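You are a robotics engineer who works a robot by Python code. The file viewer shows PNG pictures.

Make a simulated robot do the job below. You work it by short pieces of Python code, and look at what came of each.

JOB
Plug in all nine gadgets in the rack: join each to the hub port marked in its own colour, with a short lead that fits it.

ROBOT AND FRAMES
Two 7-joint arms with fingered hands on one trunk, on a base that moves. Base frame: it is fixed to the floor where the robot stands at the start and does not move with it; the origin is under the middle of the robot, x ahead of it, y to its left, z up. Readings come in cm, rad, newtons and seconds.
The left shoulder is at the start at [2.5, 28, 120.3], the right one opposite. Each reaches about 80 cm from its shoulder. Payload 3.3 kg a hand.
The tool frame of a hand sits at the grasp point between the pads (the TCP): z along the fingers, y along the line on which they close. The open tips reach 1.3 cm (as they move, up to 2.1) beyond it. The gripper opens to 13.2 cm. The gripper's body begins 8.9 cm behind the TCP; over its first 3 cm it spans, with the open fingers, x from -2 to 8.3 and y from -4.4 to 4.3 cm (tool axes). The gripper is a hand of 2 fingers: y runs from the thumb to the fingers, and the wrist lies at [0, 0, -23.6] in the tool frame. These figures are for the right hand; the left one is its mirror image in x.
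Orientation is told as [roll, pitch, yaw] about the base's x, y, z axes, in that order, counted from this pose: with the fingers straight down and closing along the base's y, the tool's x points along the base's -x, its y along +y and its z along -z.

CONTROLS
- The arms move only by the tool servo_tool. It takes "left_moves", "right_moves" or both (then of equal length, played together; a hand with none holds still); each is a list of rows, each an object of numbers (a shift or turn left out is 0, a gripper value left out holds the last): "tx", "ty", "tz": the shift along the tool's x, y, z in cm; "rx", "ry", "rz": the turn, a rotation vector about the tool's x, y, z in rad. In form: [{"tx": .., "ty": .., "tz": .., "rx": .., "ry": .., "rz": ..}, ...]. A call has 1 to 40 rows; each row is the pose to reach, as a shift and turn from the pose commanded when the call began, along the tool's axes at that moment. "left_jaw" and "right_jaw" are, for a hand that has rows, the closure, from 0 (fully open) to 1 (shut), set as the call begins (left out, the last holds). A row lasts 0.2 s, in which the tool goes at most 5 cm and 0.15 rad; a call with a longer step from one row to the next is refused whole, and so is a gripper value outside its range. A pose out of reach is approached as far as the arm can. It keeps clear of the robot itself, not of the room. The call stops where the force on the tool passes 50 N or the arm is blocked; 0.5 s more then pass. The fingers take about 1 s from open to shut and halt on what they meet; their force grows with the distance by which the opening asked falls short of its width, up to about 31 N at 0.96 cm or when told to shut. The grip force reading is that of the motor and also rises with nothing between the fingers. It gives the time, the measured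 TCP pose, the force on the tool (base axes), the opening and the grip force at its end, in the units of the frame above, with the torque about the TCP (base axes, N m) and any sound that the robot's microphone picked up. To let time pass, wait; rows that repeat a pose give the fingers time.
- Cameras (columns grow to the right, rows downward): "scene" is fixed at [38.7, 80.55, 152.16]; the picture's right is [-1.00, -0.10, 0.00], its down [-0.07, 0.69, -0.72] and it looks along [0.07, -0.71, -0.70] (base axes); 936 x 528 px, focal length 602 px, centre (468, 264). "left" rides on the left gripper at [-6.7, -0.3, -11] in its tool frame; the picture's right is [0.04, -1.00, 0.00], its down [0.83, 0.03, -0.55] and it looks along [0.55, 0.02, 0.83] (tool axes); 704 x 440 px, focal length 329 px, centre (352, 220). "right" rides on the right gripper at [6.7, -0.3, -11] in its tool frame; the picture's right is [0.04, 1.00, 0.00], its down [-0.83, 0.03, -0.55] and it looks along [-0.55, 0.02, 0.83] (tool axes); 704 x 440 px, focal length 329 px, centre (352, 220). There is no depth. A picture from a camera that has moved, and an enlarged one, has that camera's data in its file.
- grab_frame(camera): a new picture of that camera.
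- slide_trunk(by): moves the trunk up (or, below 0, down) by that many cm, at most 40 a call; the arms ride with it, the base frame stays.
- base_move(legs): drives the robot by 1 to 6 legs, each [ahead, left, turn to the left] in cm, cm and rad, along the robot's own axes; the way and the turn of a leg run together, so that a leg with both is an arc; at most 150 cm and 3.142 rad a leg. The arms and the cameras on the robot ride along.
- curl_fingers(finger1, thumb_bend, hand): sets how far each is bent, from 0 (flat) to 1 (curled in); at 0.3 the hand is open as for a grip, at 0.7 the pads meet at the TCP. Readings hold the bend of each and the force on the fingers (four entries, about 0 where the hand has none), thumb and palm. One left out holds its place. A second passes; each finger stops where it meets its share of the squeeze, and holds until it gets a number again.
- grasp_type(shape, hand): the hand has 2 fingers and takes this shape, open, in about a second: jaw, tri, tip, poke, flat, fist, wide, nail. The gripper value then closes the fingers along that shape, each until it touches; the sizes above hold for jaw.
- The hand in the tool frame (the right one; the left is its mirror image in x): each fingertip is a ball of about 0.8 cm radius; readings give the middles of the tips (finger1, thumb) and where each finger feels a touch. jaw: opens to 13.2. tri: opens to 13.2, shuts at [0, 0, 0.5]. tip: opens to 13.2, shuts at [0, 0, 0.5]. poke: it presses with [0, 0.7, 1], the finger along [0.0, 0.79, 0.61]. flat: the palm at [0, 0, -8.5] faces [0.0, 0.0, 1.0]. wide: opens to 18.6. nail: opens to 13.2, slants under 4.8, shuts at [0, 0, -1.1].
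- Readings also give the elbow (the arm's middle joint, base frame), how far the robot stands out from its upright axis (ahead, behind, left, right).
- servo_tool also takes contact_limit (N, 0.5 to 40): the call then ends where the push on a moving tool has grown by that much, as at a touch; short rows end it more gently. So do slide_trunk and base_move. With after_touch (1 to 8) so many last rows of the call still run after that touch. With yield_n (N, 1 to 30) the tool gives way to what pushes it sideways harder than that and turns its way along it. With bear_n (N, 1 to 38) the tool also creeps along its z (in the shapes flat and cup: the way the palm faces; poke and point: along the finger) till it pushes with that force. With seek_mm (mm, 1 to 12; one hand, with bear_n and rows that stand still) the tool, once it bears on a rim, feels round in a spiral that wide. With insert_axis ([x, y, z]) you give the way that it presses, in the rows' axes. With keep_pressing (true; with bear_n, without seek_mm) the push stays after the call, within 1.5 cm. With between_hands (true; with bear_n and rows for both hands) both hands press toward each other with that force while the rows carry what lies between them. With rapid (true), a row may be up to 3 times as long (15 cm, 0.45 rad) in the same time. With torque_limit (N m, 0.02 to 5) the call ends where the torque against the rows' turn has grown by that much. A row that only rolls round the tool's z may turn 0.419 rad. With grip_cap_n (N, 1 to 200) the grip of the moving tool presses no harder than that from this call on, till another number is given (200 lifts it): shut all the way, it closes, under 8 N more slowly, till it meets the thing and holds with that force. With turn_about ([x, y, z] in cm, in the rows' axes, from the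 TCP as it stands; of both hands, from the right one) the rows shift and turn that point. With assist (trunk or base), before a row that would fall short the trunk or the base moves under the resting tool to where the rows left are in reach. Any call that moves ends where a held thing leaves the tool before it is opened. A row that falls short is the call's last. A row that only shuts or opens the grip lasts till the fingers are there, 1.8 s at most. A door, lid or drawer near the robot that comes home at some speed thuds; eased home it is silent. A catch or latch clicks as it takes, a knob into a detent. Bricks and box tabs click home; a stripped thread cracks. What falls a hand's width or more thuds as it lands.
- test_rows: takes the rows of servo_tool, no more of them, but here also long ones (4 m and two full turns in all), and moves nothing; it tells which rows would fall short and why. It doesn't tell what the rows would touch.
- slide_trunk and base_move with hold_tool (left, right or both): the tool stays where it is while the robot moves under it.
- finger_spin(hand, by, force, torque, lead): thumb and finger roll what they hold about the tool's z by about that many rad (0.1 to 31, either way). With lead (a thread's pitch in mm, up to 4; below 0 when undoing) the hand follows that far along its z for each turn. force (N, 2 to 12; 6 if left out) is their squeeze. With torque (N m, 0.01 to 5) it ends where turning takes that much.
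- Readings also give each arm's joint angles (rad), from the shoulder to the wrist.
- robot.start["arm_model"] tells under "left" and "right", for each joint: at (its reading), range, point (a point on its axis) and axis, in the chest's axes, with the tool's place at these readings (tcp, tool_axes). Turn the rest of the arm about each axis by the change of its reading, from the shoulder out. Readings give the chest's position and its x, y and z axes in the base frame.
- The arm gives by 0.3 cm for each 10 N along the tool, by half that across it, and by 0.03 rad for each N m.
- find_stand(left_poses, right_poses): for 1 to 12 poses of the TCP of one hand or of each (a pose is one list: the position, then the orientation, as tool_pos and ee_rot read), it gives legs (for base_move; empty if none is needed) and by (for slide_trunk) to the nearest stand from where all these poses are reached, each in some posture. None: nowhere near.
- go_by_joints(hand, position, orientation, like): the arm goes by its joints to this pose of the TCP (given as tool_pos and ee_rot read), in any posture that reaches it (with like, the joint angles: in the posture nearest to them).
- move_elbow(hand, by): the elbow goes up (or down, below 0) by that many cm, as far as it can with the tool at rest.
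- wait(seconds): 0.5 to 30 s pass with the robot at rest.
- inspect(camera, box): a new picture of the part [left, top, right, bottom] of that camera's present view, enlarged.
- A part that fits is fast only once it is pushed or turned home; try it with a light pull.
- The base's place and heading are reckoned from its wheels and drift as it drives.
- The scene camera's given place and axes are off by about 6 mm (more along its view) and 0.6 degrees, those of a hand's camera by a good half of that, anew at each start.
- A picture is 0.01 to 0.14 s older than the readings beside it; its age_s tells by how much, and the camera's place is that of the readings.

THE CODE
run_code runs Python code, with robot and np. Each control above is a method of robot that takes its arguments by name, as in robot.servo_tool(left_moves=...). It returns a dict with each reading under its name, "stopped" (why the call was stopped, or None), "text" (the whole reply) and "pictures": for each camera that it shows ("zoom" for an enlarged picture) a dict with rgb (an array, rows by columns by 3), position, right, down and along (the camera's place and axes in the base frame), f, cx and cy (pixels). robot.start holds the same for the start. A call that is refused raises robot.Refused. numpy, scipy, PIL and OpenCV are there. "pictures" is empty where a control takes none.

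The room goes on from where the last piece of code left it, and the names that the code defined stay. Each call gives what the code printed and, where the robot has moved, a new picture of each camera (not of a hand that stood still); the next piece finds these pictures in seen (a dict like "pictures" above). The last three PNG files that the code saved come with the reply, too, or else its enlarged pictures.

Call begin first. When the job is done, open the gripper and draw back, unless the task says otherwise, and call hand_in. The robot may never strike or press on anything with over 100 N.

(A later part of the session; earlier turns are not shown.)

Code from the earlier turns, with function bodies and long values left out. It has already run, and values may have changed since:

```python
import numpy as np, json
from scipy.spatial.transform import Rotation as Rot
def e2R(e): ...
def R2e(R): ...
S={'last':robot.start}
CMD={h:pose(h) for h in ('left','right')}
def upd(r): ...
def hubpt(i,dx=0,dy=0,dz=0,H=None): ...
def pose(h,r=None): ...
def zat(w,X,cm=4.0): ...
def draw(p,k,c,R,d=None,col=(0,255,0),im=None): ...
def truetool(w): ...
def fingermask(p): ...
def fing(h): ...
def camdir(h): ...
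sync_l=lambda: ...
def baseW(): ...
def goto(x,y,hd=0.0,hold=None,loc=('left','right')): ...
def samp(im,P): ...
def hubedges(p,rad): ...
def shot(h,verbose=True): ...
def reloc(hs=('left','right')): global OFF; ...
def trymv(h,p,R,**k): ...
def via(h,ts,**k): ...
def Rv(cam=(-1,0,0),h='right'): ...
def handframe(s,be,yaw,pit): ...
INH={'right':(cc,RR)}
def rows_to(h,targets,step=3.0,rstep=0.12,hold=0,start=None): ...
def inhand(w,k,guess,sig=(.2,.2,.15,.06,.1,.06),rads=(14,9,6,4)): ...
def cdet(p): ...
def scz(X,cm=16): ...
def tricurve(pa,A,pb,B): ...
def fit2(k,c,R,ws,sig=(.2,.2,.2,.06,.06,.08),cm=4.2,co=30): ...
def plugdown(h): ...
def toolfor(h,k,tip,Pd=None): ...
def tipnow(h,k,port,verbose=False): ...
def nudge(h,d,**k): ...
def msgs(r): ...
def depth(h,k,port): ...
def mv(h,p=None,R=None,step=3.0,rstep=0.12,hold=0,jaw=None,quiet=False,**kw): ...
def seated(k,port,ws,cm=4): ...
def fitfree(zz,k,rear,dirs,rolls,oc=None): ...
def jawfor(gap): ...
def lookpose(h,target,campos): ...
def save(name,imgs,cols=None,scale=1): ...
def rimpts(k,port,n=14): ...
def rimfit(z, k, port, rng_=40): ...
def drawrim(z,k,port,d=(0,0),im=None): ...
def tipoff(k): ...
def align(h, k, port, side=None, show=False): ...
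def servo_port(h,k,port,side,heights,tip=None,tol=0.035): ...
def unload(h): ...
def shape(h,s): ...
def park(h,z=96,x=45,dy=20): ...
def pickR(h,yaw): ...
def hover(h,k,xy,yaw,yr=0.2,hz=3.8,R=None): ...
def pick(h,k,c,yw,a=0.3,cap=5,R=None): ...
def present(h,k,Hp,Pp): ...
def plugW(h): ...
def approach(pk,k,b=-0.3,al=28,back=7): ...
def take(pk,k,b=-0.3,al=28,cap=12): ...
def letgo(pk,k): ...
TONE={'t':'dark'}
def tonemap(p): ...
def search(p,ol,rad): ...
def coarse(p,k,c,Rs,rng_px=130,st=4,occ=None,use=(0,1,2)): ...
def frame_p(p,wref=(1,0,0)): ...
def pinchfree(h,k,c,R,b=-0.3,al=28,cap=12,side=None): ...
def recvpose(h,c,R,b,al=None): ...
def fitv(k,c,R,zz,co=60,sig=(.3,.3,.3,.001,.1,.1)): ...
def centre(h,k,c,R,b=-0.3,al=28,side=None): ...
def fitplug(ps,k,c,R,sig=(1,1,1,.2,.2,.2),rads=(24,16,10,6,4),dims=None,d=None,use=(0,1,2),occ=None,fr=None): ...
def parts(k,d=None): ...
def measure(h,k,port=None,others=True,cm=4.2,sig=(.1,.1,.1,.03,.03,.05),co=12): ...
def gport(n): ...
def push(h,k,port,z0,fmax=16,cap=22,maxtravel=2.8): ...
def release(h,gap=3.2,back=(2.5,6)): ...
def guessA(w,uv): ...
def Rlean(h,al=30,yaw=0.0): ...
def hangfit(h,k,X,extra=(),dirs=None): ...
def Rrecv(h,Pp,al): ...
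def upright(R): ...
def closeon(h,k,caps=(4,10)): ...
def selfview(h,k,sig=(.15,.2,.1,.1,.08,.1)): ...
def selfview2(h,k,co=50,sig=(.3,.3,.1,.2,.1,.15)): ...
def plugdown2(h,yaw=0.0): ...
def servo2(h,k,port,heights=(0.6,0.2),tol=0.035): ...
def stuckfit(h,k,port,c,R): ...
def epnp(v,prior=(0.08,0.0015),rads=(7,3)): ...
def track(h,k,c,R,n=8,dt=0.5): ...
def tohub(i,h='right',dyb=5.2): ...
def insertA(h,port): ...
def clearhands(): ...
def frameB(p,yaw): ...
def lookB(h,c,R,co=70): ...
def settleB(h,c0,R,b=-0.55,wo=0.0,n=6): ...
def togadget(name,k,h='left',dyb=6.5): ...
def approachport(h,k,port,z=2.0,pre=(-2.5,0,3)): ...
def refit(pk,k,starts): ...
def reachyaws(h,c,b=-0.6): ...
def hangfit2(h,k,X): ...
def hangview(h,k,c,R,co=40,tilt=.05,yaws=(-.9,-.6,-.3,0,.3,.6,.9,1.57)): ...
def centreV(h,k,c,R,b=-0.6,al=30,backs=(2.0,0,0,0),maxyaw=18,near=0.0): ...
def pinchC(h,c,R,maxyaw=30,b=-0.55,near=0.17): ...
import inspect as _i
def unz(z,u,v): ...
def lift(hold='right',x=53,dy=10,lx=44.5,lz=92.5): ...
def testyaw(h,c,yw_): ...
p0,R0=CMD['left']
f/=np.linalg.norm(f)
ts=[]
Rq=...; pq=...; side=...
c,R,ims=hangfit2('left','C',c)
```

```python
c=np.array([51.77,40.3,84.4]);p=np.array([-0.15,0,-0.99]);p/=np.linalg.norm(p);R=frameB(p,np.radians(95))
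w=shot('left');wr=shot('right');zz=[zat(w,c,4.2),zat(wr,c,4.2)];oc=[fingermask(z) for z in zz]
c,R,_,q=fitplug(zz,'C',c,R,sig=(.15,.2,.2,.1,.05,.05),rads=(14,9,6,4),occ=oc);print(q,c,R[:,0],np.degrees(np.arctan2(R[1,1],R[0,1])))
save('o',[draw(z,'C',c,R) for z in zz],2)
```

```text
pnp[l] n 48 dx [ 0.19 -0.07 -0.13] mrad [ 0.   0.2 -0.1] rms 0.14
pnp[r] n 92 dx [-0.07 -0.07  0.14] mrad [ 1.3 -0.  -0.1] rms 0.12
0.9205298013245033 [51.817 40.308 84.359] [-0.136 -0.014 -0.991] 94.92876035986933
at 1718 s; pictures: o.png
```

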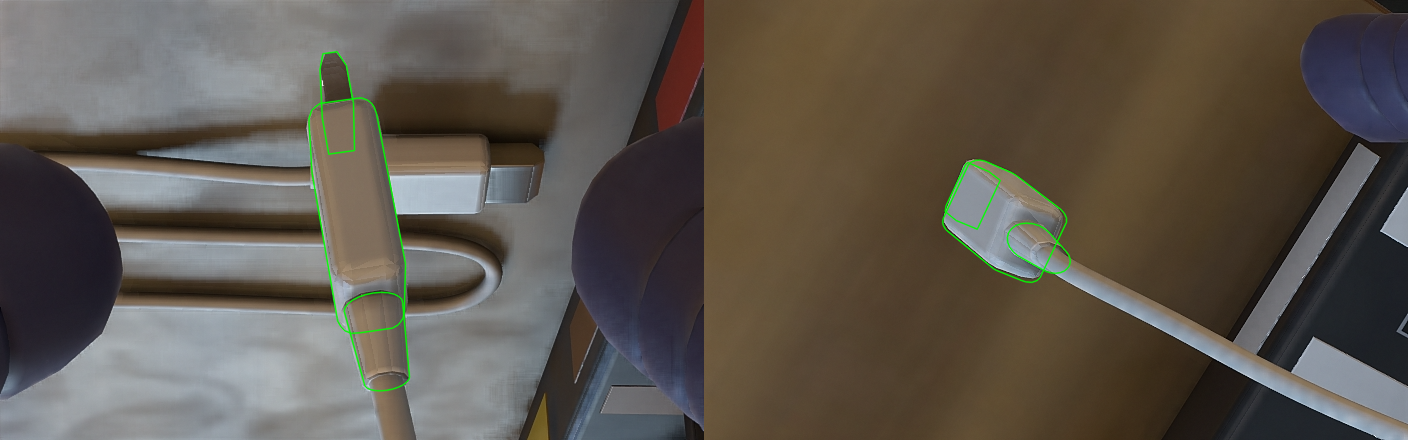

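```python
c,R,ims=pinchC('left',c,R)
f=S['last']['left_finger forces']
if min(f[0],f[4])>0.8:
    for cp in (5,10):
        mv('left',jaw=1.0,hold=4,grip_cap_n=cp,quiet=True);fing('left');ims.append(selfview2('left','C'))
save('o',ims,2)
```

```text
moved [ 0.   -0.02 -0.02] z 84.36 yaw 99.7 tilt [-0.119 -0.011] q 0.93 n 43
  err [ 2.91 -2.93 -0.33]
moved [-0.    0.01  0.  ] z 84.36 yaw 95.0 tilt [-0.134 -0.013] q 0.96 n 54
  err [ 1.3  -1.32  0.17]
moved [ 0. -0.  0.] z 84.36 yaw 99.3 tilt [-0.122 -0.011] q 0.94 n 50
  err [-0.03 -0.1  -0.01]
moved [ 0.01 -0.01 -0.01] z 84.35 yaw 94.1 tilt [-0.136 -0.011] q 0.9 n 53
  err [-0.02  0.08  0.05]
  tips [[0.05, 0.95, 0.48], [0.02, -1.1, 0.53]] ff [1.8, 0.0, 0.0, 0.0, 1.8, 0.0] touch [[0.01, 0.43, 0.52], [0.0, -0.33, 0.47]] bend [0.69, 0.69]
pinch in plug [-0.52  0.1  -0.05] closing [-0.     0.061 -0.998] alpha 29.7 q 0.91
  touch in plug [array([-0.46,  0.08, -0.48]), array([-0.5 ,  0.07,  0.28])] tips [array([-0.52,  0.1 , -1.  ]), array([-0.46, -0.03,  1.05])]
  tips [[0.05, 0.95, 0.48], [0.04, -0.95, 0.45]] ff [4.2, 0.1, 0.0, 0.0, 4.2, 0.1] touch [[0.05, 0.37, 0.49], [-0.01, -0.31, 0.4]] bend [0.69, 0.69]
pinch in plug [-0.48  0.06 -0.01] closing [-0.027  0.053 -0.998] alpha 29.9 q 0.94
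  touch in plug [array([-0.48,  0.02, -0.39]), array([-0.51,  0.08,  0.3 ])] tips [array([-0.5 ,  0.06, -0.97]), array([-0.47, -0.02,  0.93])]
  tips [[0.02, 0.92, 0.5], [-0.08, -0.92, 0.37]] ff [8.8, 0.0, 0.0, 0.0, 8.9, 0.0] touch [[-0.03, 0.43, 0.5], [0.01, -0.28, 0.36]] bend [0.7, 0.69]
pinch in plug [-0.47  0.07 -0.02] closing [-0.043  0.062 -0.997] alpha 29.6 q 0.89
  touch in plug [array([-0.43,  0.09, -0.45]), array([-0.54,  0.08,  0.26])] tips [array([-0.47,  0.08, -0.94]), array([-0.46,  0.12,  0.9 ])]
at 1730 s; pictures: scene, left, o.png
```

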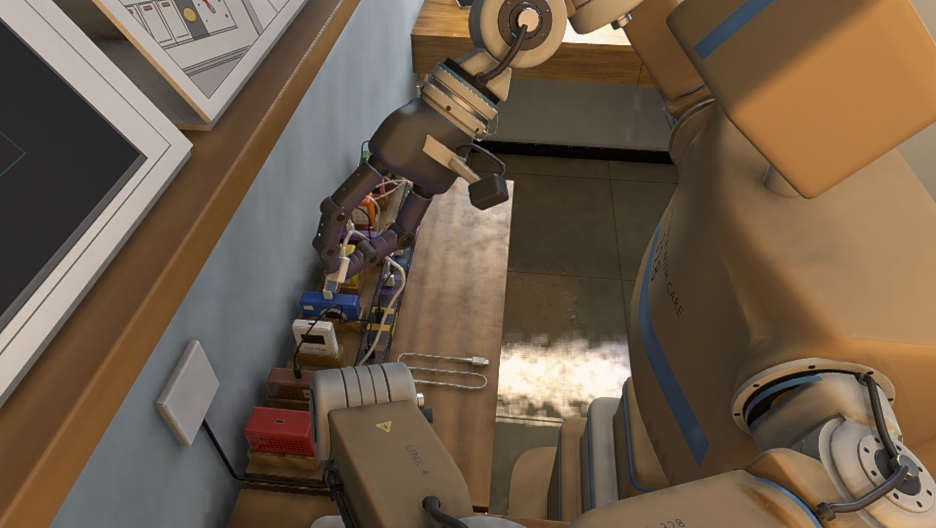

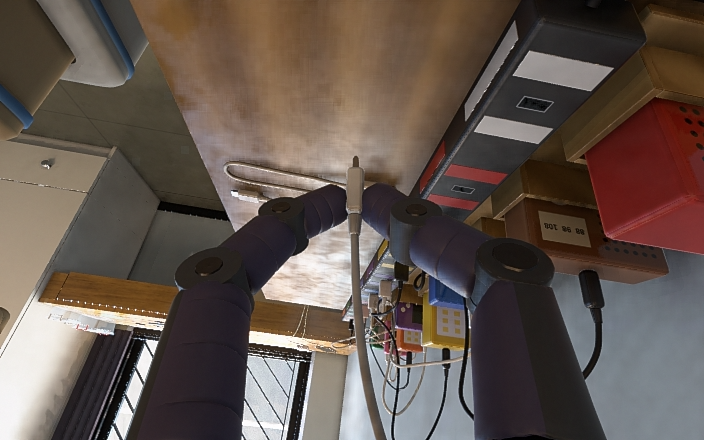

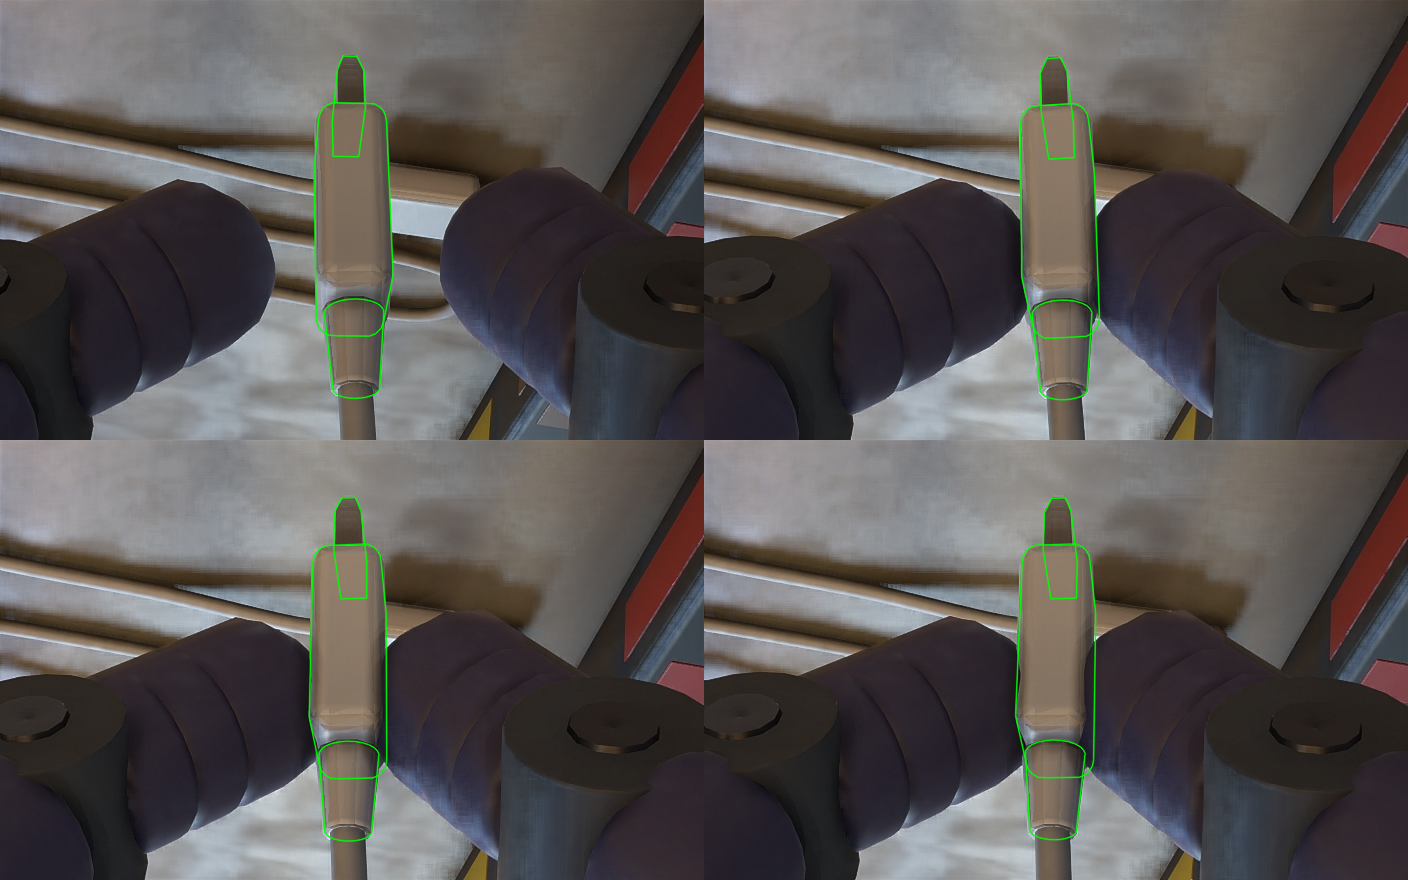

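```python
port=gport('red');gy=port[1];yb=baseW()[1];print(port)
p0,R0=CMD['left'];pr,Rr=CMD['right']
ok=via('left',[(p0+[0,-1,4],R0)],step=1.0,quiet=True)
ok=ok and via('right',[([53,yb+2,114],Rr)],step=1.2,rstep=0.08,quiet=True)
ok=ok and via('right',[([53,yb-1,112],Rr)],step=1.2,rstep=0.08,quiet=True)
p,Rq=toolfor('left','C',[54,yb+10,89],plugdown2('left',0))
pL,RL=lookpose('right',[61,gy,94],[52,gy-25,96.5]);print(pL)
ok=ok and via('right',[([51,yb-6,106],Rr)],step=1.2,rstep=0.08,quiet=True)
ok=ok and via('left',[(p,Rq)],step=1.0,rstep=0.08,quiet=True);fing('left')
ok=ok and via('right',[(pL,RL)],step=1.0,rstep=0.08,hold=1,quiet=True);fing('right')
p,Rq=toolfor('left','C',[63,gy,port[2]+3.0],plugdown2('left',0))
ok=ok and via('left',[(p,Rq)],step=1.0,rstep=0.08,hold=2,contact_limit=3);fing('left');print(ok)
if ok:
    tip,ims=measure('left','C',port,sig=(.2,.2,.1,.1,.05,.1),co=30);save('o',ims,2)
```

```text
[67.485 41.577 84.26 ]
[55.94  29.143 94.917]
  tips [[0.02, 0.92, 0.5], [-0.01, -0.91, 0.4]] ff [9.1, 0.0, 0.0, 0.0, 9.2, 0.1] touch [[-0.04, 0.37, 0.45], [0.02, -0.29, 0.52]] bend [0.7, 0.69]
  tips [[-0.04, 0.89, 0.44], [0.03, -0.97, 0.38]] ff [11.0, 0.1, 0.0, 0.1, 11.0, 0.0] touch [[0.0, 0.34, 0.35], [-0.01, -0.33, 0.38]] bend [0.7, 0.68]
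l [62.71 41.37 89.77] [-0.942  0.942  2.636] F [-1.0, 0.3, -0.2] M [-0.03, 0.0, 0.01] gap 0.35 gf 10.2 q [ 2.06  0.21 -1.96  1.66 -1.11 -0.11  1.4 ]
  tips [[0.02, 0.92, 0.5], [-0.01, -0.91, 0.4]] ff [8.7, 0.1, 0.0, 0.0, 8.8, 0.0] touch [[0.02, 0.33, 0.46], [-0.05, -0.27, 0.4]] bend [0.69, 0.69]
True
pnp[l] n 0 dx [0. 0. 0.] mrad [0. 0. 0.] rms 0
pnp[r] n 44 dx [-0.16 -0.03  0.29] mrad [ 0.4 -0.3 -0.2] rms 0.19
fit2 d [ 0.054  0.084 -0.021] rot [0.014 0.012 0.023] q 0.7
pinch in plug [-0.52 -0.01 -0.01] closing [-0.03   0.048 -0.998] alpha 30.9
tip-port [-4.575 -0.203  2.931] axis [-0.019 -0.008 -1.   ] w [-1.     0.021  0.019]
at 1751 s; pictures: scene, right, left, o.png
```

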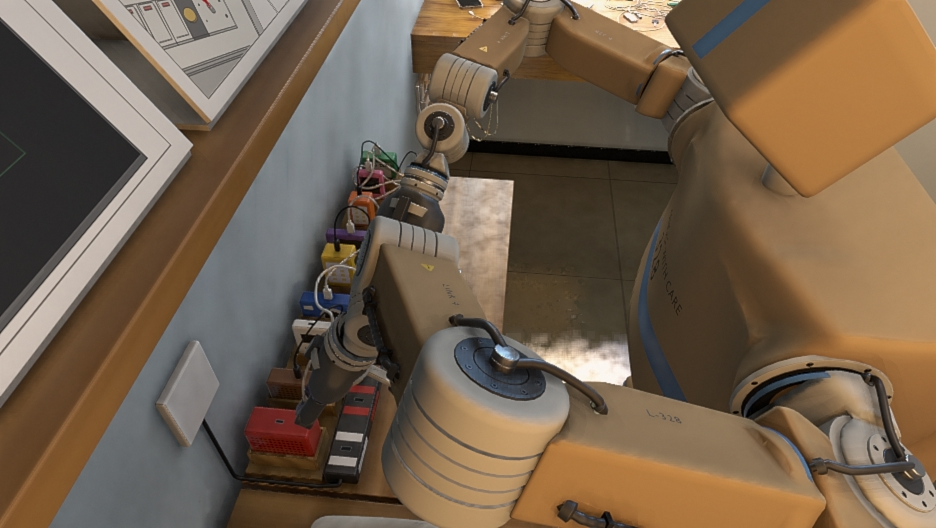

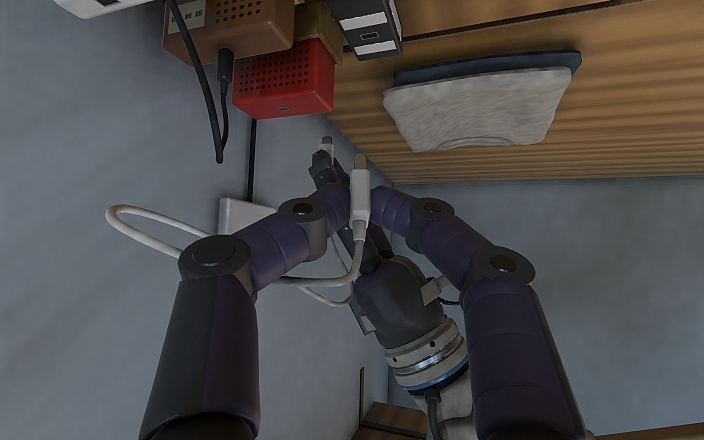

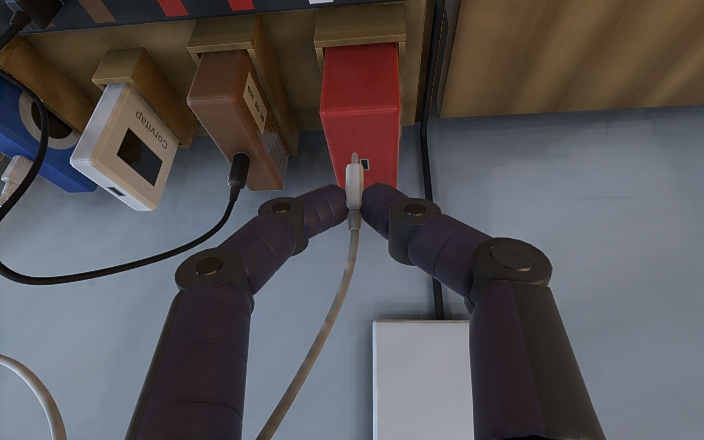

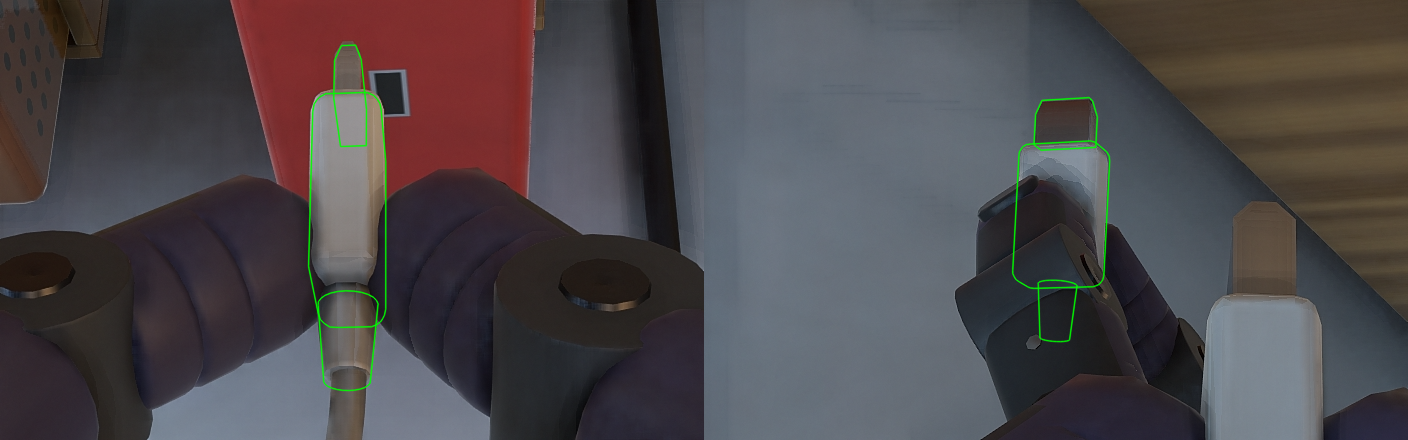

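```python
print(S['last']['left_ee_rot'],pose('left'),CMD['left'],INH['left'])
print(S['last']['text'][:400])
```

```text
[0.046, 0.518, 3.111] (array([62.705, 41.369, 89.77 ]), array([[-0.366,  0.796,  0.482],
       [ 0.885,  0.137,  0.444],
       [ 0.287,  0.589, -0.755]])) (array([62.735, 41.413, 89.763]), array([[ 0.867, -0.068,  0.493],
       [-0.04 , -0.997, -0.067],
       [ 0.496,  0.039, -0.867]])) (array([-0.272, -0.023,  0.895]), array([[-0.512, -0.858, -0.026],
       [-0.03 ,  0.048, -0.998],
       [ 0.858, -0.511, -0.05 ]]))
clock: 1751.3
left_tool_pos: [62.42, 41.24, 89.77]
left_ee_rot: [0.046, 0.518, 3.111]
left_wrist_force: [-1.0, 0.3, -0.2]
left_mean force: [0.45, -0.19, 0.23]
left_moment: [-0.03, 0.0, 0.01]
left_finger_gap: 0.35
left_gripper_force: 10.2
left_shape: jaw
left_bend: [0.69, 0.69]
left_finger forces: [8.7, 0.1, 0.0, 0.0, 8.8, 0.0]
left_fingertips: [[0.02, 0.92, 0.5], [-0.01, -0.91, 0.4]]
left_touch: [
at 1751 s; pictures: none, as the robot has not moved
```

```python
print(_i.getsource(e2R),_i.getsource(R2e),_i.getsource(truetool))
R0=np.diag([-1.,1,-1])
for h in ('left','right'): print(h,pose(h)[0]-CMD[h][0],Rot.from_matrix(pose(h)[1]@CMD[h][1].T).as_rotvec())
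import builtins,types
used=set()
def names(co):
    s=set(co.co_names)
    for k in co.co_consts:
        if isinstance(k,types.CodeType): s|=names(k)
    return s
import dis
def gl(co):
    s={i.argval for i in dis.get_instructions(co) if i.opname=='LOAD_GLOBAL'}
    for k in co.co_consts:
        if isinstance(k,types.CodeType): s|=gl(k)
    return s
G=globals()
for n,f_ in list(G.items()):
    if isinstance(f_,types.FunctionType) and f_.__globals__ is G:
        for g in gl(f_.__code__):
            if g in G and not callable(G[g]) and not isinstance(G[g],types.ModuleType): used.add(g)
print(sorted(used))
```

```text
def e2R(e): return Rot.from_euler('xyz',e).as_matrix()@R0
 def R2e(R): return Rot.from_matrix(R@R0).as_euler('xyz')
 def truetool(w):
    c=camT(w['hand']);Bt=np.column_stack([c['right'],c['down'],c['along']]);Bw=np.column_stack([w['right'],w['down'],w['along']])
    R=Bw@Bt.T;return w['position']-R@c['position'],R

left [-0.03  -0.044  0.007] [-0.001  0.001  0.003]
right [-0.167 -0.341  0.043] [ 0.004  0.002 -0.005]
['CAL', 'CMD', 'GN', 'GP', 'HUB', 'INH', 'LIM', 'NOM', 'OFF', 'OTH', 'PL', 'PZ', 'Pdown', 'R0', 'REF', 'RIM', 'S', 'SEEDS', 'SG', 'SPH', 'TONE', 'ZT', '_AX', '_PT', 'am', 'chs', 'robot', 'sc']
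at 1751 s; pictures: none, as the robot has not moved
```

```python
ims=approachport('left','C',port,z=1.6,pre=(-1.5,0,1))
if ims:
    tip,ims2,ok=servo2('left','C',port);print(ok);save('o',ims+ims2,2)
```

```text
l [67.18 41.72 88.5 ] [0.039 0.537 3.12 ] F [-0.3, 0.1, 0.0] M [0.02, -0.01, 0.01] gap 0.35 gf 10.5 q [ 2.02  0.14 -2.04  1.43 -1.02 -0.07  1.29]
  tips [[0.02, 0.92, 0.5], [-0.01, -0.91, 0.4]] ff [8.8, 0.0, 0.1, 0.1, 8.8, 0.1] touch [[0.03, 0.37, 0.42], [0.03, -0.31, 0.4]] bend [0.69, 0.69]
pnp[l] n 0 dx [0. 0. 0.] mrad [0. 0. 0.] rms 0
pnp[r] n 44 dx [-0.16 -0.03  0.26] mrad [ 0.3 -0.3 -0.2] rms 0.23
fit2 d [ 0.052 -0.056 -0.006] rot [-0.011 -0.002 -0.013] q 0.73
pinch in plug [-0.57  0.04  0.  ] closing [-0.033  0.059 -0.998] alpha 30.1
tip-port [0.079 0.09  1.648] axis [ 0.016 -0.001 -1.   ] w [-1.    -0.019 -0.016]
tip-port [0.017 0.156 0.956] axis [-0.004  0.01 ] yaw 0.004 | e [-0.02  0.09 -0.09] inhand d [ 0.01  0.   -0.  ] rim 0.9 q 0.84 side 0.022 n 0
tip-port [ 0.003 -0.039  0.647] axis [-0.003  0.009] yaw 0.003 | e [ 0.05  0.12 -0.01] inhand d [0.02 0.   0.  ] rim 0.85 q 0.77 side 0.017 n 0
tip-port [-0.107  0.015  0.182] axis [-0.008  0.007] yaw 0.005 | e [0.09 0.08 0.04] inhand d [0.03 0.   0.  ] rim 0.71 q 0.9 side 0.015 n 0
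tip-port [ 0.069 -0.017  0.205] axis [-0.005  0.005] yaw 0.005 | e [0.07 0.02 0.07] inhand d [0.03 0.   0.  ] rim 0.77 q 0.88 side 0.016 n 0
tip-port [ 0.003 -0.008  0.15 ] axis [-0.006  0.008] yaw 0.005 | e [ 0.03  0.04 -0.  ] inhand d [ 0.02  0.   -0.  ] rim 0.76 q 0.85 side 0.015 n 0
True
at 1758 s; pictures: scene, left, o.png
```

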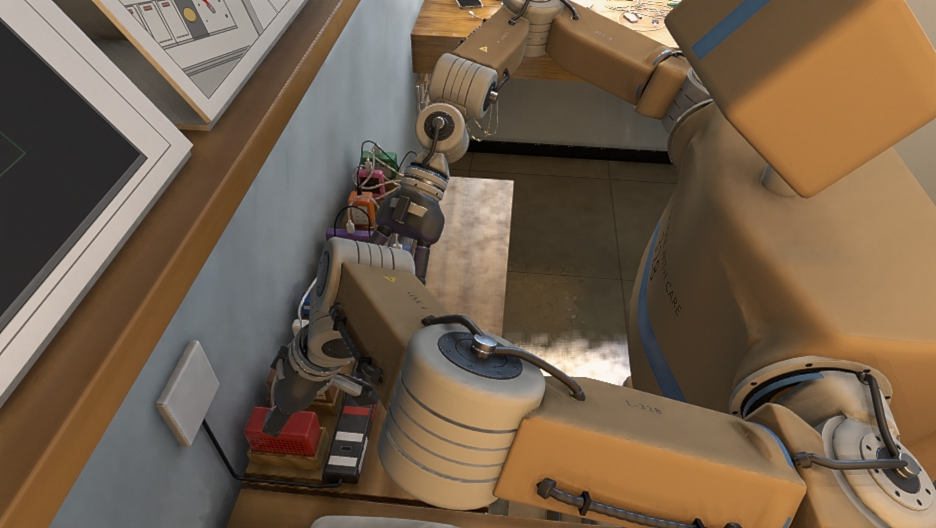

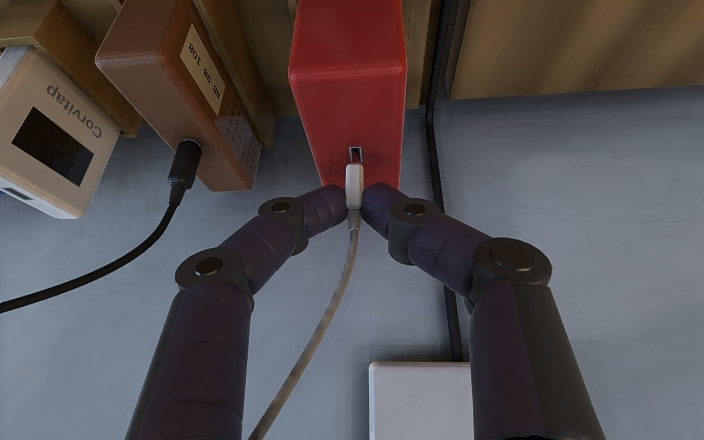

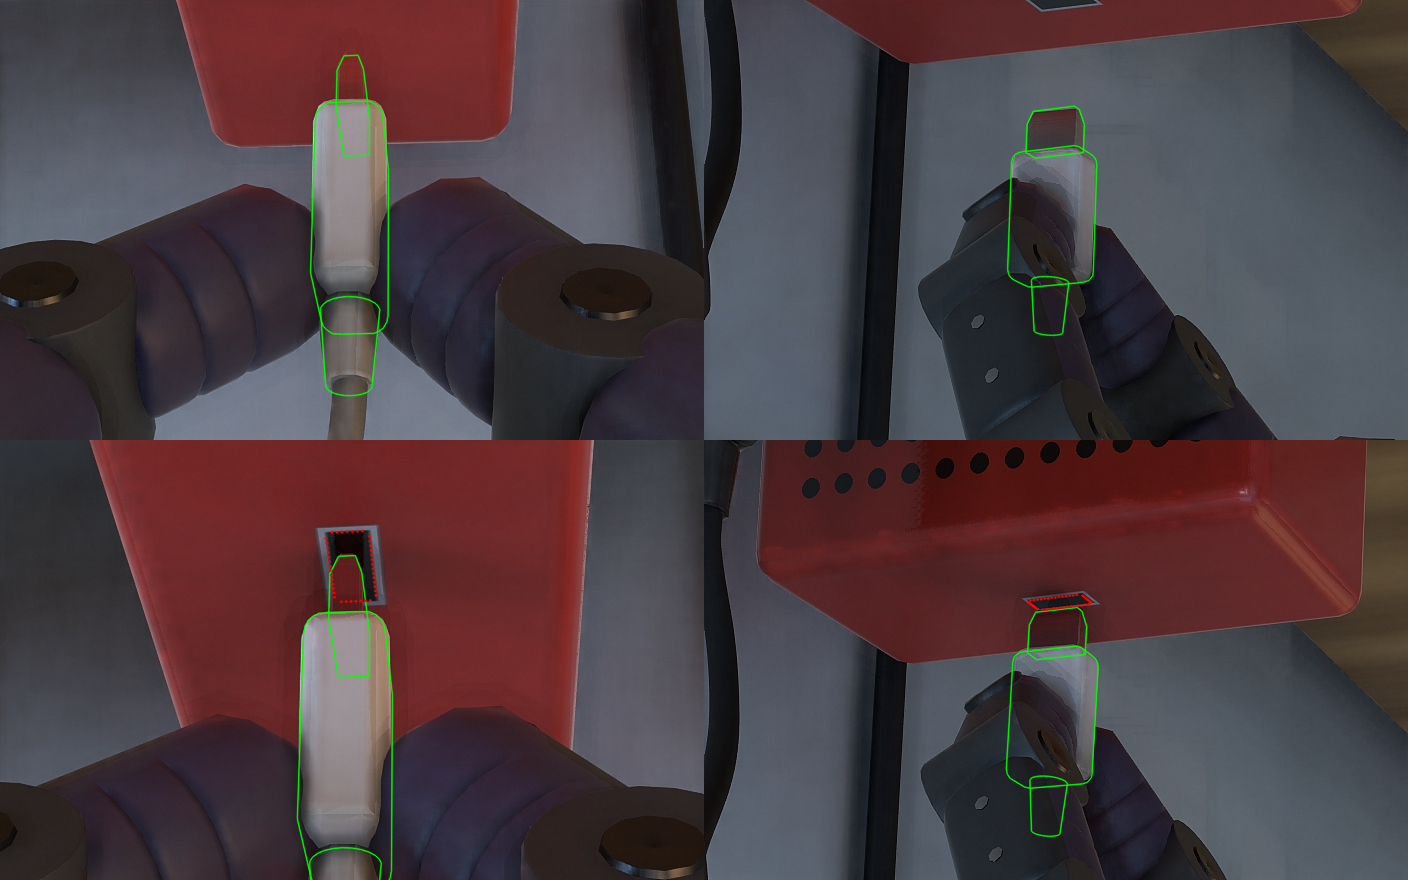

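```python
sn=push('left','C',port,tip[2]-port[2],cap=22,maxtravel=2.0);fing('left')
if sn:
    print(release('left',gap=2.2))
ims=seated('C',port,[shot('left',False),shot('right',False)])
save('o',ims,2)
```

```text
>> ['heard: snap']
push ['-0.01:1.4', '-0.16:2.9', '-0.35:4.8', '-0.58:7.0', '-0.52:9.8', '-0.88:8.2', '-0.93:12.7'] F [-0.2, 1.1, 12.7] snap True
  tips [[0.02, 0.92, 0.5], [0.01, -0.81, 0.29]] ff [21.6, 0.0, 0.1, 0.0, 22.8, 0.0] touch [[0.04, 0.51, 0.43], [0.03, -0.17, 0.4]] bend [0.7, 0.69]
unloaded [-0.6, -0.1, 0.0]
l [60.24 42.39 93.38] [0.031 0.524 3.102] F [-0.8, -0.6, -0.4] M [0.03, 0.02, -0.03] gap 2.32 gf 0.1 q [ 2.17  0.24 -1.92  1.8  -1.18 -0.06  1.5 ]
True
seated gap -0.025 xy [-0.    0.03] axis [ 0.01  0.   -1.  ] q 0.93
at 1771 s; pictures: scene, left, o.png
```

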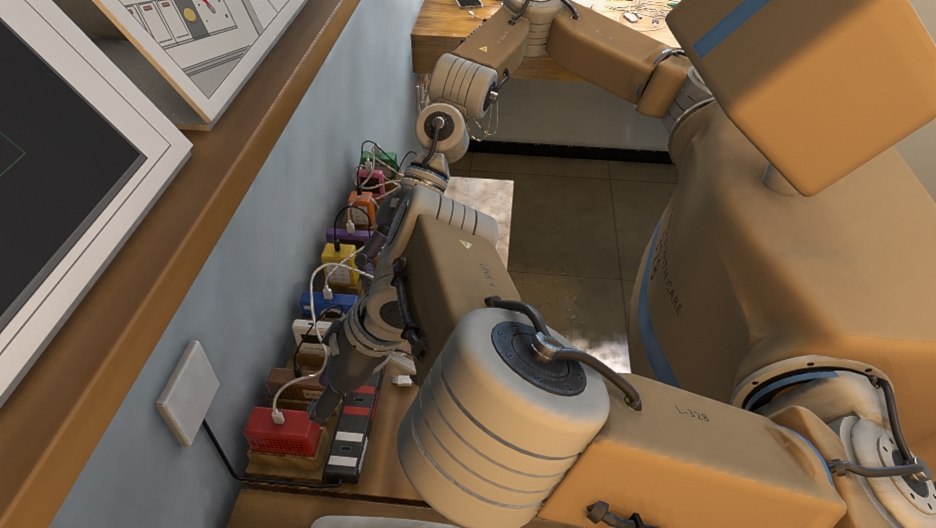

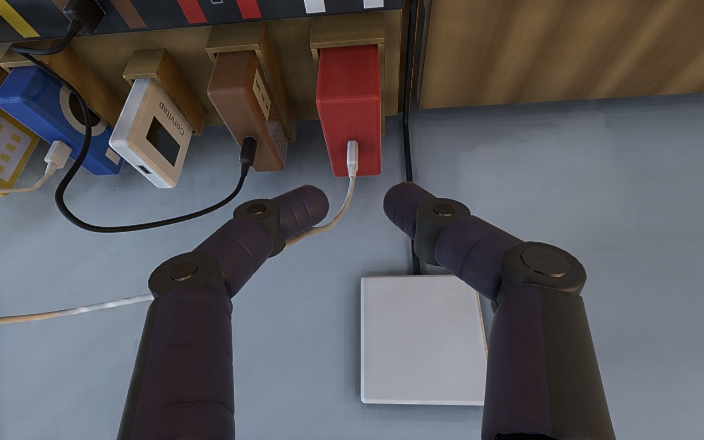

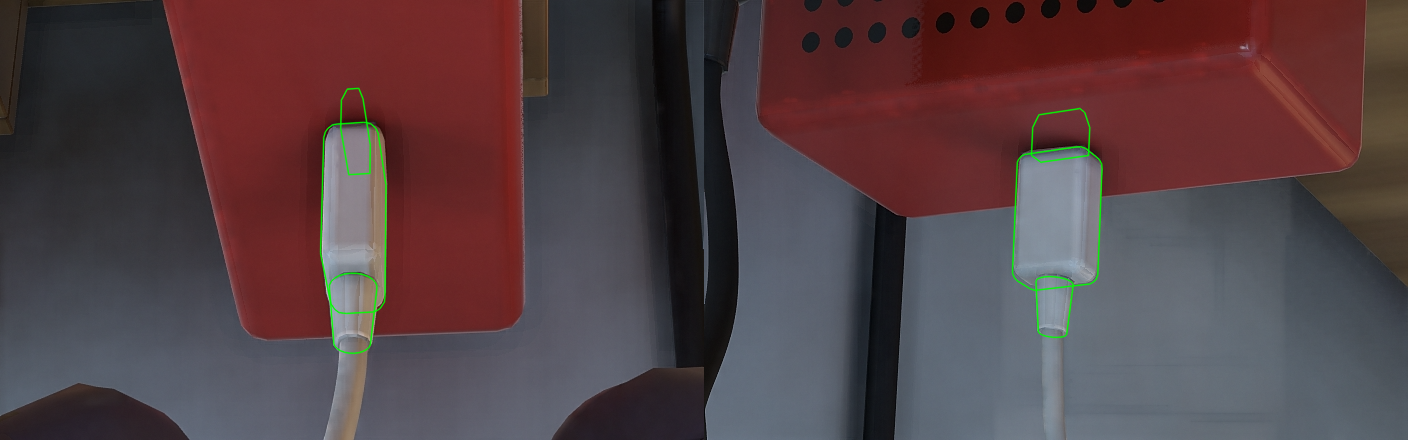

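```python
port=hubpt(7);yb=baseW()[1]
ok=via('left',[([51,CMD['left'][0][1]+6,98],Rlean('left',20,-0.3))],quiet=True) and park('left')
p,Rq=toolfor('right','A',[54,yb-5,91],plugdown2('right',0.15))
ok=ok and via('right',[(p,Rq)],step=1.0,rstep=0.08,quiet=True);fing('right')
if ok:
    goto(8.9,30.1,0.15)
    p,Rq=lookpose('left',port+[0,0,1],port+[-12,21,16.5]);print(p)
    print(via('left',[(p,Rq)],step=2.0,jaw=jawfor(3.2),contact_limit=4))
```

```text
tips [[-0.04, 0.89, 0.44], [0.03, -0.97, 0.38]] ff [10.8, 0.0, 0.1, 0.1, 10.9, 0.0] touch [[0.0, 0.36, 0.42], [0.02, -0.42, 0.4]] bend [0.7, 0.68]
base [ 9.172 29.835  0.146]
reloc n 180 d [0.235 0.016 0.001] rms 0.16 base [ 9.407 29.862  0.146]
[52.551 45.672 88.132]
l [52.58 45.56 88.14] [-0.002  0.427  2.091] F [-0.7, -0.3, -0.5] M [0.01, 0.04, 0.02] gap 3.14 gf 0.0 q [ 2.09  0.4  -2.06  1.77 -0.76  0.26  0.26]
True
at 1787 s; pictures: scene, right, left
```

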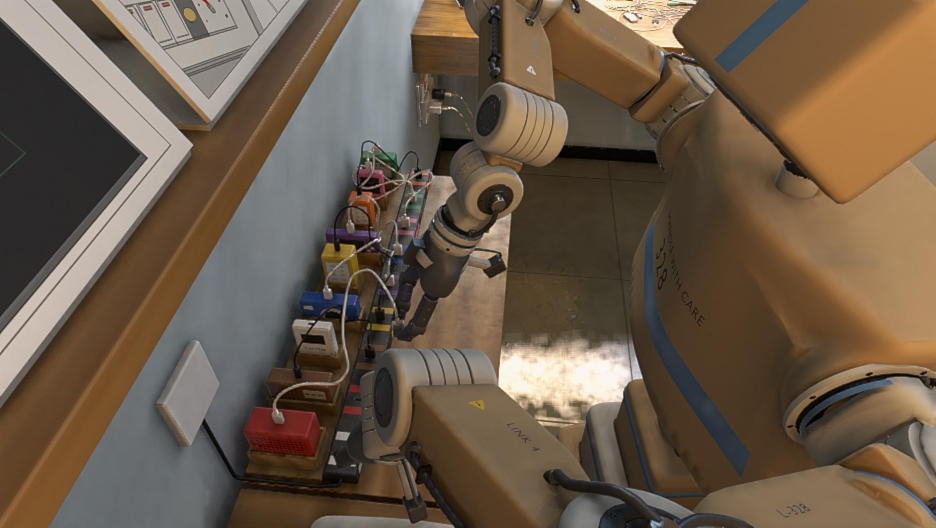

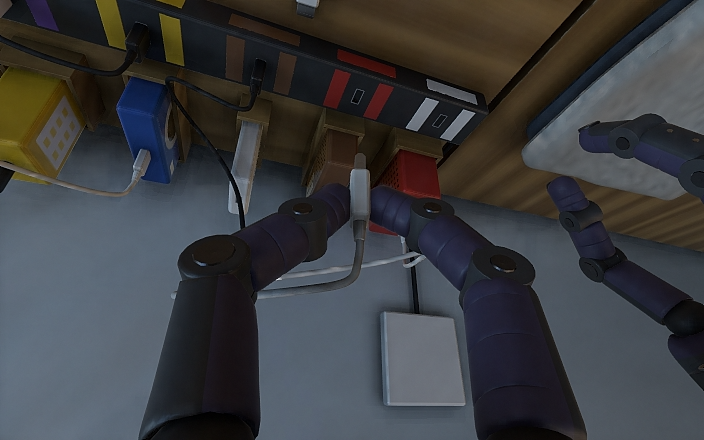

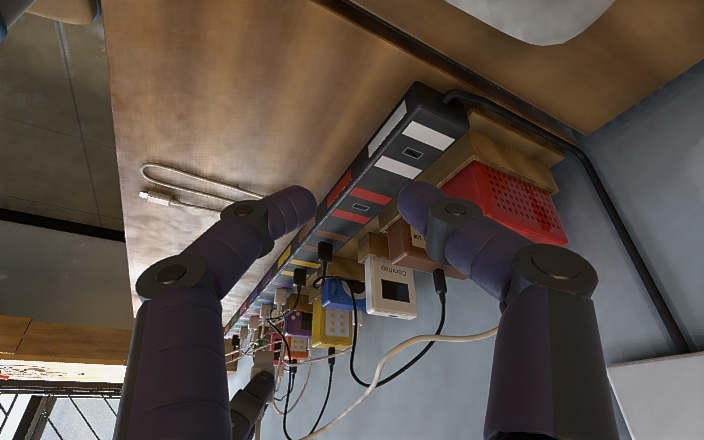

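```python
p,Rq=toolfor('right','A',port+[0,0,-1.5],plugdown2('right',0))
t=robot.test_rows(right_moves=rows_to('right',[(p+[-2.5,0,6.5],Rq),(p+[0,0,3.5],Rq),(p,Rq)],step=3,rstep=0.25))['text'];print(t[:200])
if 'short' not in t:
    sn,ims=insertA('right',port);print(sn)
    save('o',ims,2)
```

```text
every row is in reach
right fingertips at the last pose, as now bent (base frame): [[59.0, 34.6, 79.3], [59.0, 32.7, 79.4]]
r [59.33 33.98 83.21] [ 0.018 -0.481  0.001] F [-0.2, 0.4, 0.6] M [-0.02, 0.01, 0.02] gap 0.5 gf 11.9 q [ 1.93 -0.2  -2.02  1.37 -1.18 -0.09  1.72]
  tips [[-0.04, 0.89, 0.44], [0.03, -0.97, 0.38]] ff [10.8, 0.0, 0.0, 0.0, 10.9, 0.0] touch [[0.03, 0.38, 0.35], [0.01, -0.46, 0.45]] bend [0.7, 0.68]
pnp[r] n 107 dx [-0.02 -0.07 -0.04] mrad [ 0.8  0.5 -0.5] rms 0.17
pnp[l] n 61 dx [-0.07 -0.15 -0.18] mrad [-0.5 -6.7 -0.7] rms 0.18
fit2 d [ 0.009 -0.013  0.008] rot [-0.005 -0.003  0.032] q 0.68
pinch in plug [-0.2   0.02 -0.04] closing [-0.015  0.005  1.   ] alpha 29.5
tip-port [-0.311  0.122  1.951] axis [-0.035  0.    -0.999] w [-0.999 -0.005  0.035]
tip-port [-0.019  0.025  1.004] axis [-0.003 -0.005] yaw 0.006 | e [-0.01 -0.01 -0.01] inhand d [0.01 0.   0.01] rim 0.9 q 0.91 side 0.024 n 101
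tip-port [0.036 0.012 0.67 ] axis [-0.001 -0.007] yaw 0.01 | e [-0.01 -0.01 -0.01] inhand d [-0.01 -0.    0.02] rim 0.75 q 0.94 side 0.022 n 92
tip-port [-0.017  0.002  0.178] axis [-0.001 -0.005] yaw 0.006 | e [ 0.02 -0.01 -0.04] inhand d [-0.01  0.    0.01] rim 0.66 q 0.89 side 0.018 n 85
  >> ['heard: snap']
push ['0.01:0.0', '-0.06:2.1', '-0.32:5.2', '-0.50:6.1', '-0.55:10.0', '-0.75:9.2', '-1.00:10.6', '-1.04:15.0'] F [0.7, -1.6, 15.0] snap True
unloaded [1.7, 0.8, 1.9]
r [52.19 33.5  87.6 ] [ 0.019 -0.52  -0.002] F [0.4, 0.3, 0.4] M [0.0, 0.01, -0.02] gap 3.35 gf 0.1 q [ 2.14 -0.22 -1.94  1.74 -1.26 -0.05  2.08]
True
seated gap -0.01 xy [0.02 0.02] axis [ 0.   -0.01 -1.  ] q 1.0
True
at 1809 s; pictures: scene, right, o.png
```

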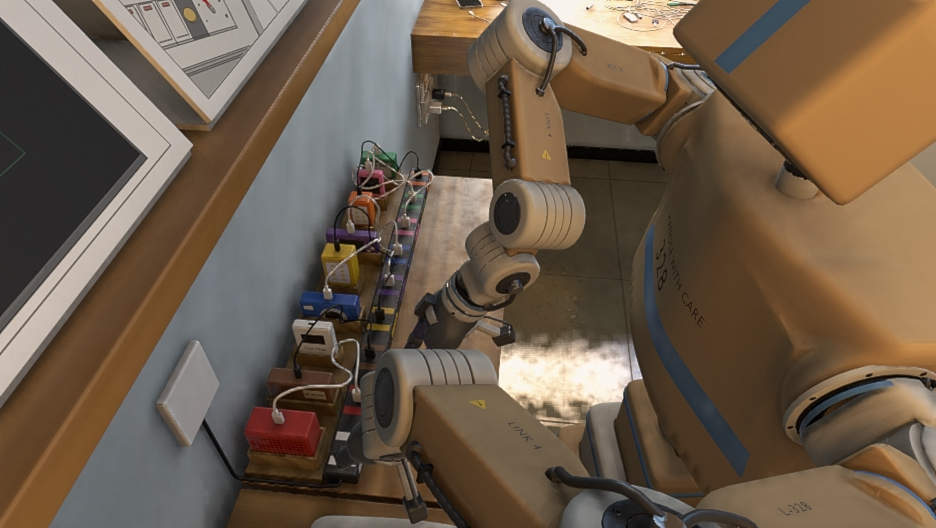

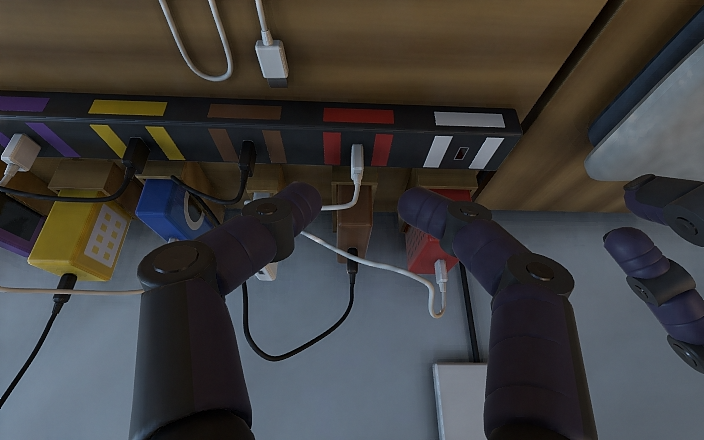

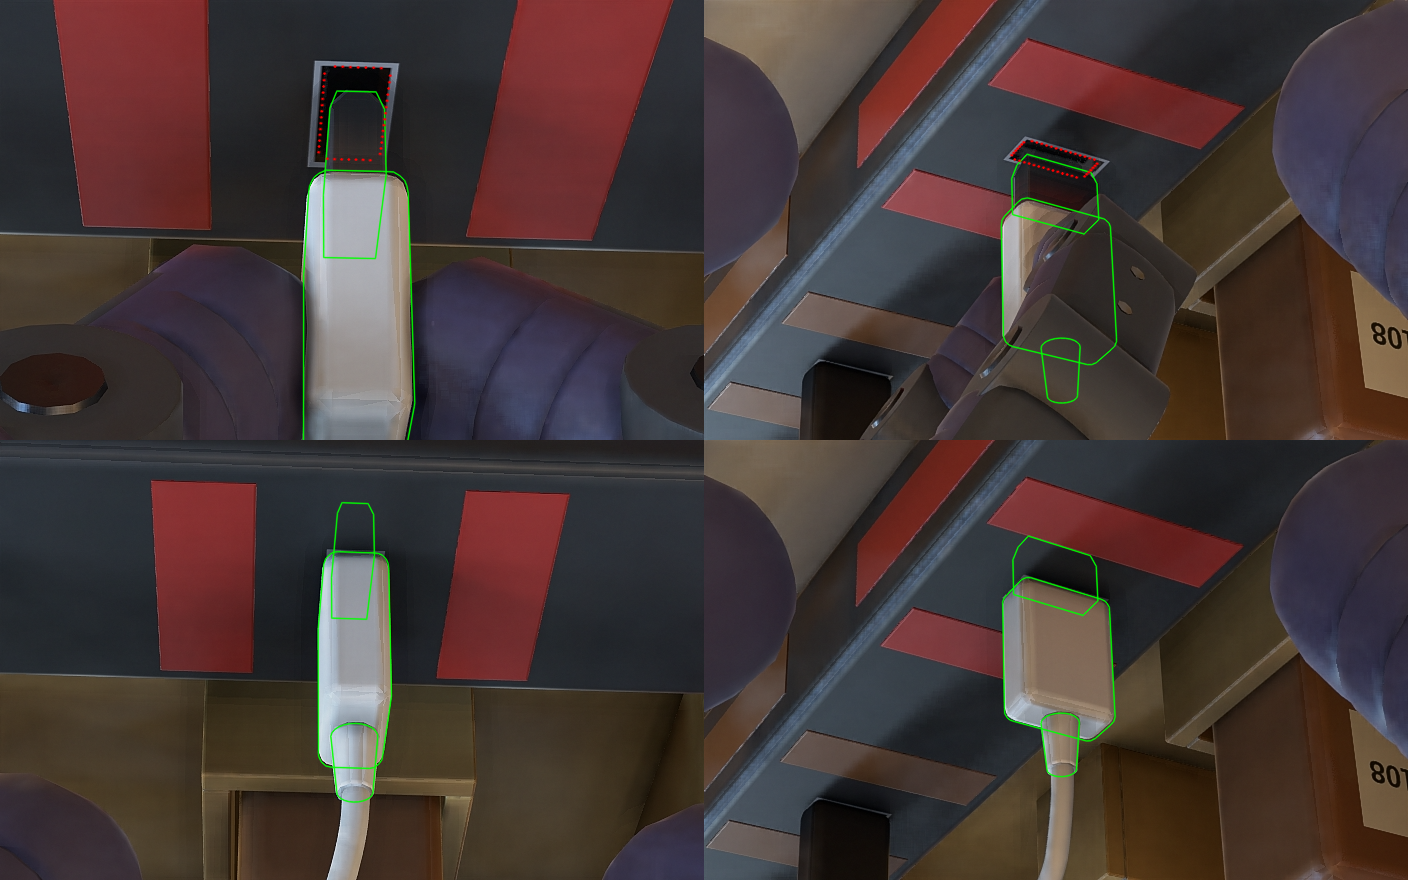

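```python
ok=via('right',[(CMD['right'][0]+[-3,-3,5],CMD['right'][1]),([46,22,96],Rv(h='right'))],quiet=True)
ok=ok and via('left',[(CMD['left'][0]+[-3,3,5],CMD['left'][1]),([43,50,96],Rv(h='left'))],quiet=True);print(ok)
goto(9.8,30.2,0.0)
Pp=handframe(-1,45,-0.35,0.15);Rk0=pickR('right',0.0);Rk=Pp@(Rk0.T@np.eye(3)).T
P=np.array([51.3,baseW()[1]-0.8,86.8])
for d in (0,9,14,23.6): print(d,(P-d*Rk[:,2]).round(1))
print('cam',P+Rk@np.array([6.7,-.3,-11]),'y axis',Rk[:,1])
print(robot.test_rows(right_moves=rows_to('right',[([53.9,28.7,84],Rk0),([53.9,28.7,75.7],Rk0),([52.5,29,84],Rk0),(P,Rk)],step=8,rstep=0.25))['text'][:300])
```

```text
True
base [ 9.706 29.778  0.004]
reloc n 202 d [-0.255 -0.015 -0.001] rms 0.17 base [ 9.452 29.754  0.005]
0 [51.3 29.  86.8]
9 [54.4 23.3 93.1]
14 [56.1 20.2 96.6]
23.6 [ 59.4  14.1 103.3]
cam [53.821 26.637 99.22 ] y axis [ 0.929  0.339 -0.149]
right hand would fall short: row 3, 4, 5, 6, 8, 9, 10, 11, 12, 13 (row 3: the arm would meet the robot's body; short by 1.6 cm and 0.017 rad; another posture of the arm reaches the last pose; with assist the robot looks for a place from which the rows are in reach)
right fingertips at the last pose,
at 1818 s; pictures: scene, right, left
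```

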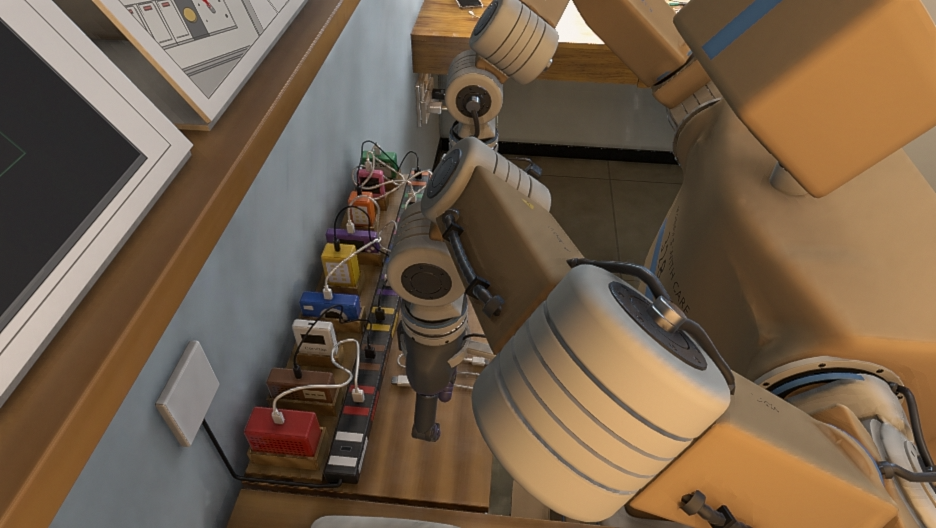

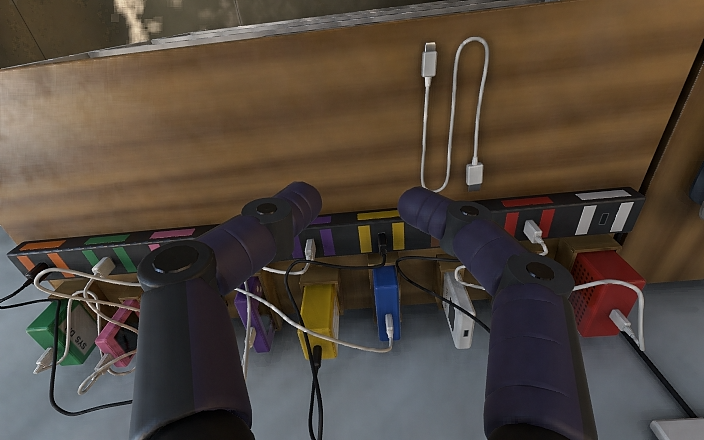

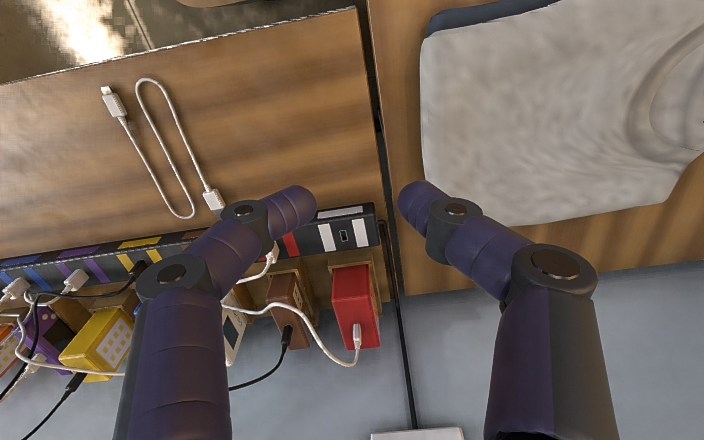

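```python
park('left',x=46,dy=22);goto(8.9,30.0,0.15)
TONE['t']='white'
res=hover('right','A',(53.75,28.7),0.0)
if res:
    c,yw,im,z=res;print(c,yw);save('o',[im])
    Rk0=pickR('right',yw)
    print(robot.test_rows(right_moves=rows_to('right',[([c[0]+.3,c[1],75.3],Rk0)],step=1,rstep=0.25))['text'][:300])
```

```text
base [ 8.67  30.493  0.148]
reloc n 152 d [0.126 0.095 0.   ] rms 0.15 base [ 8.797 30.588  0.147]
pnp[r] n 74 dx [-0.08 -0.03  0.03] mrad [0.5 0.  0.2] rms 0.16
rebase [-0.093  0.07  -0.024] [-0.002 -0.003  0.005]
A [53.965 28.486 76.54 ] yaw 0.052 q 0.97 score 0.039
[53.965 28.486 76.54 ] 0.05220161121576441
every row is in reach
right fingertips at the last pose, as now bent (base frame): [[54.0, 29.9, 76.4], [54.3, 26.2, 76.4]]
at 1825 s; pictures: scene, right, left, o.png
```

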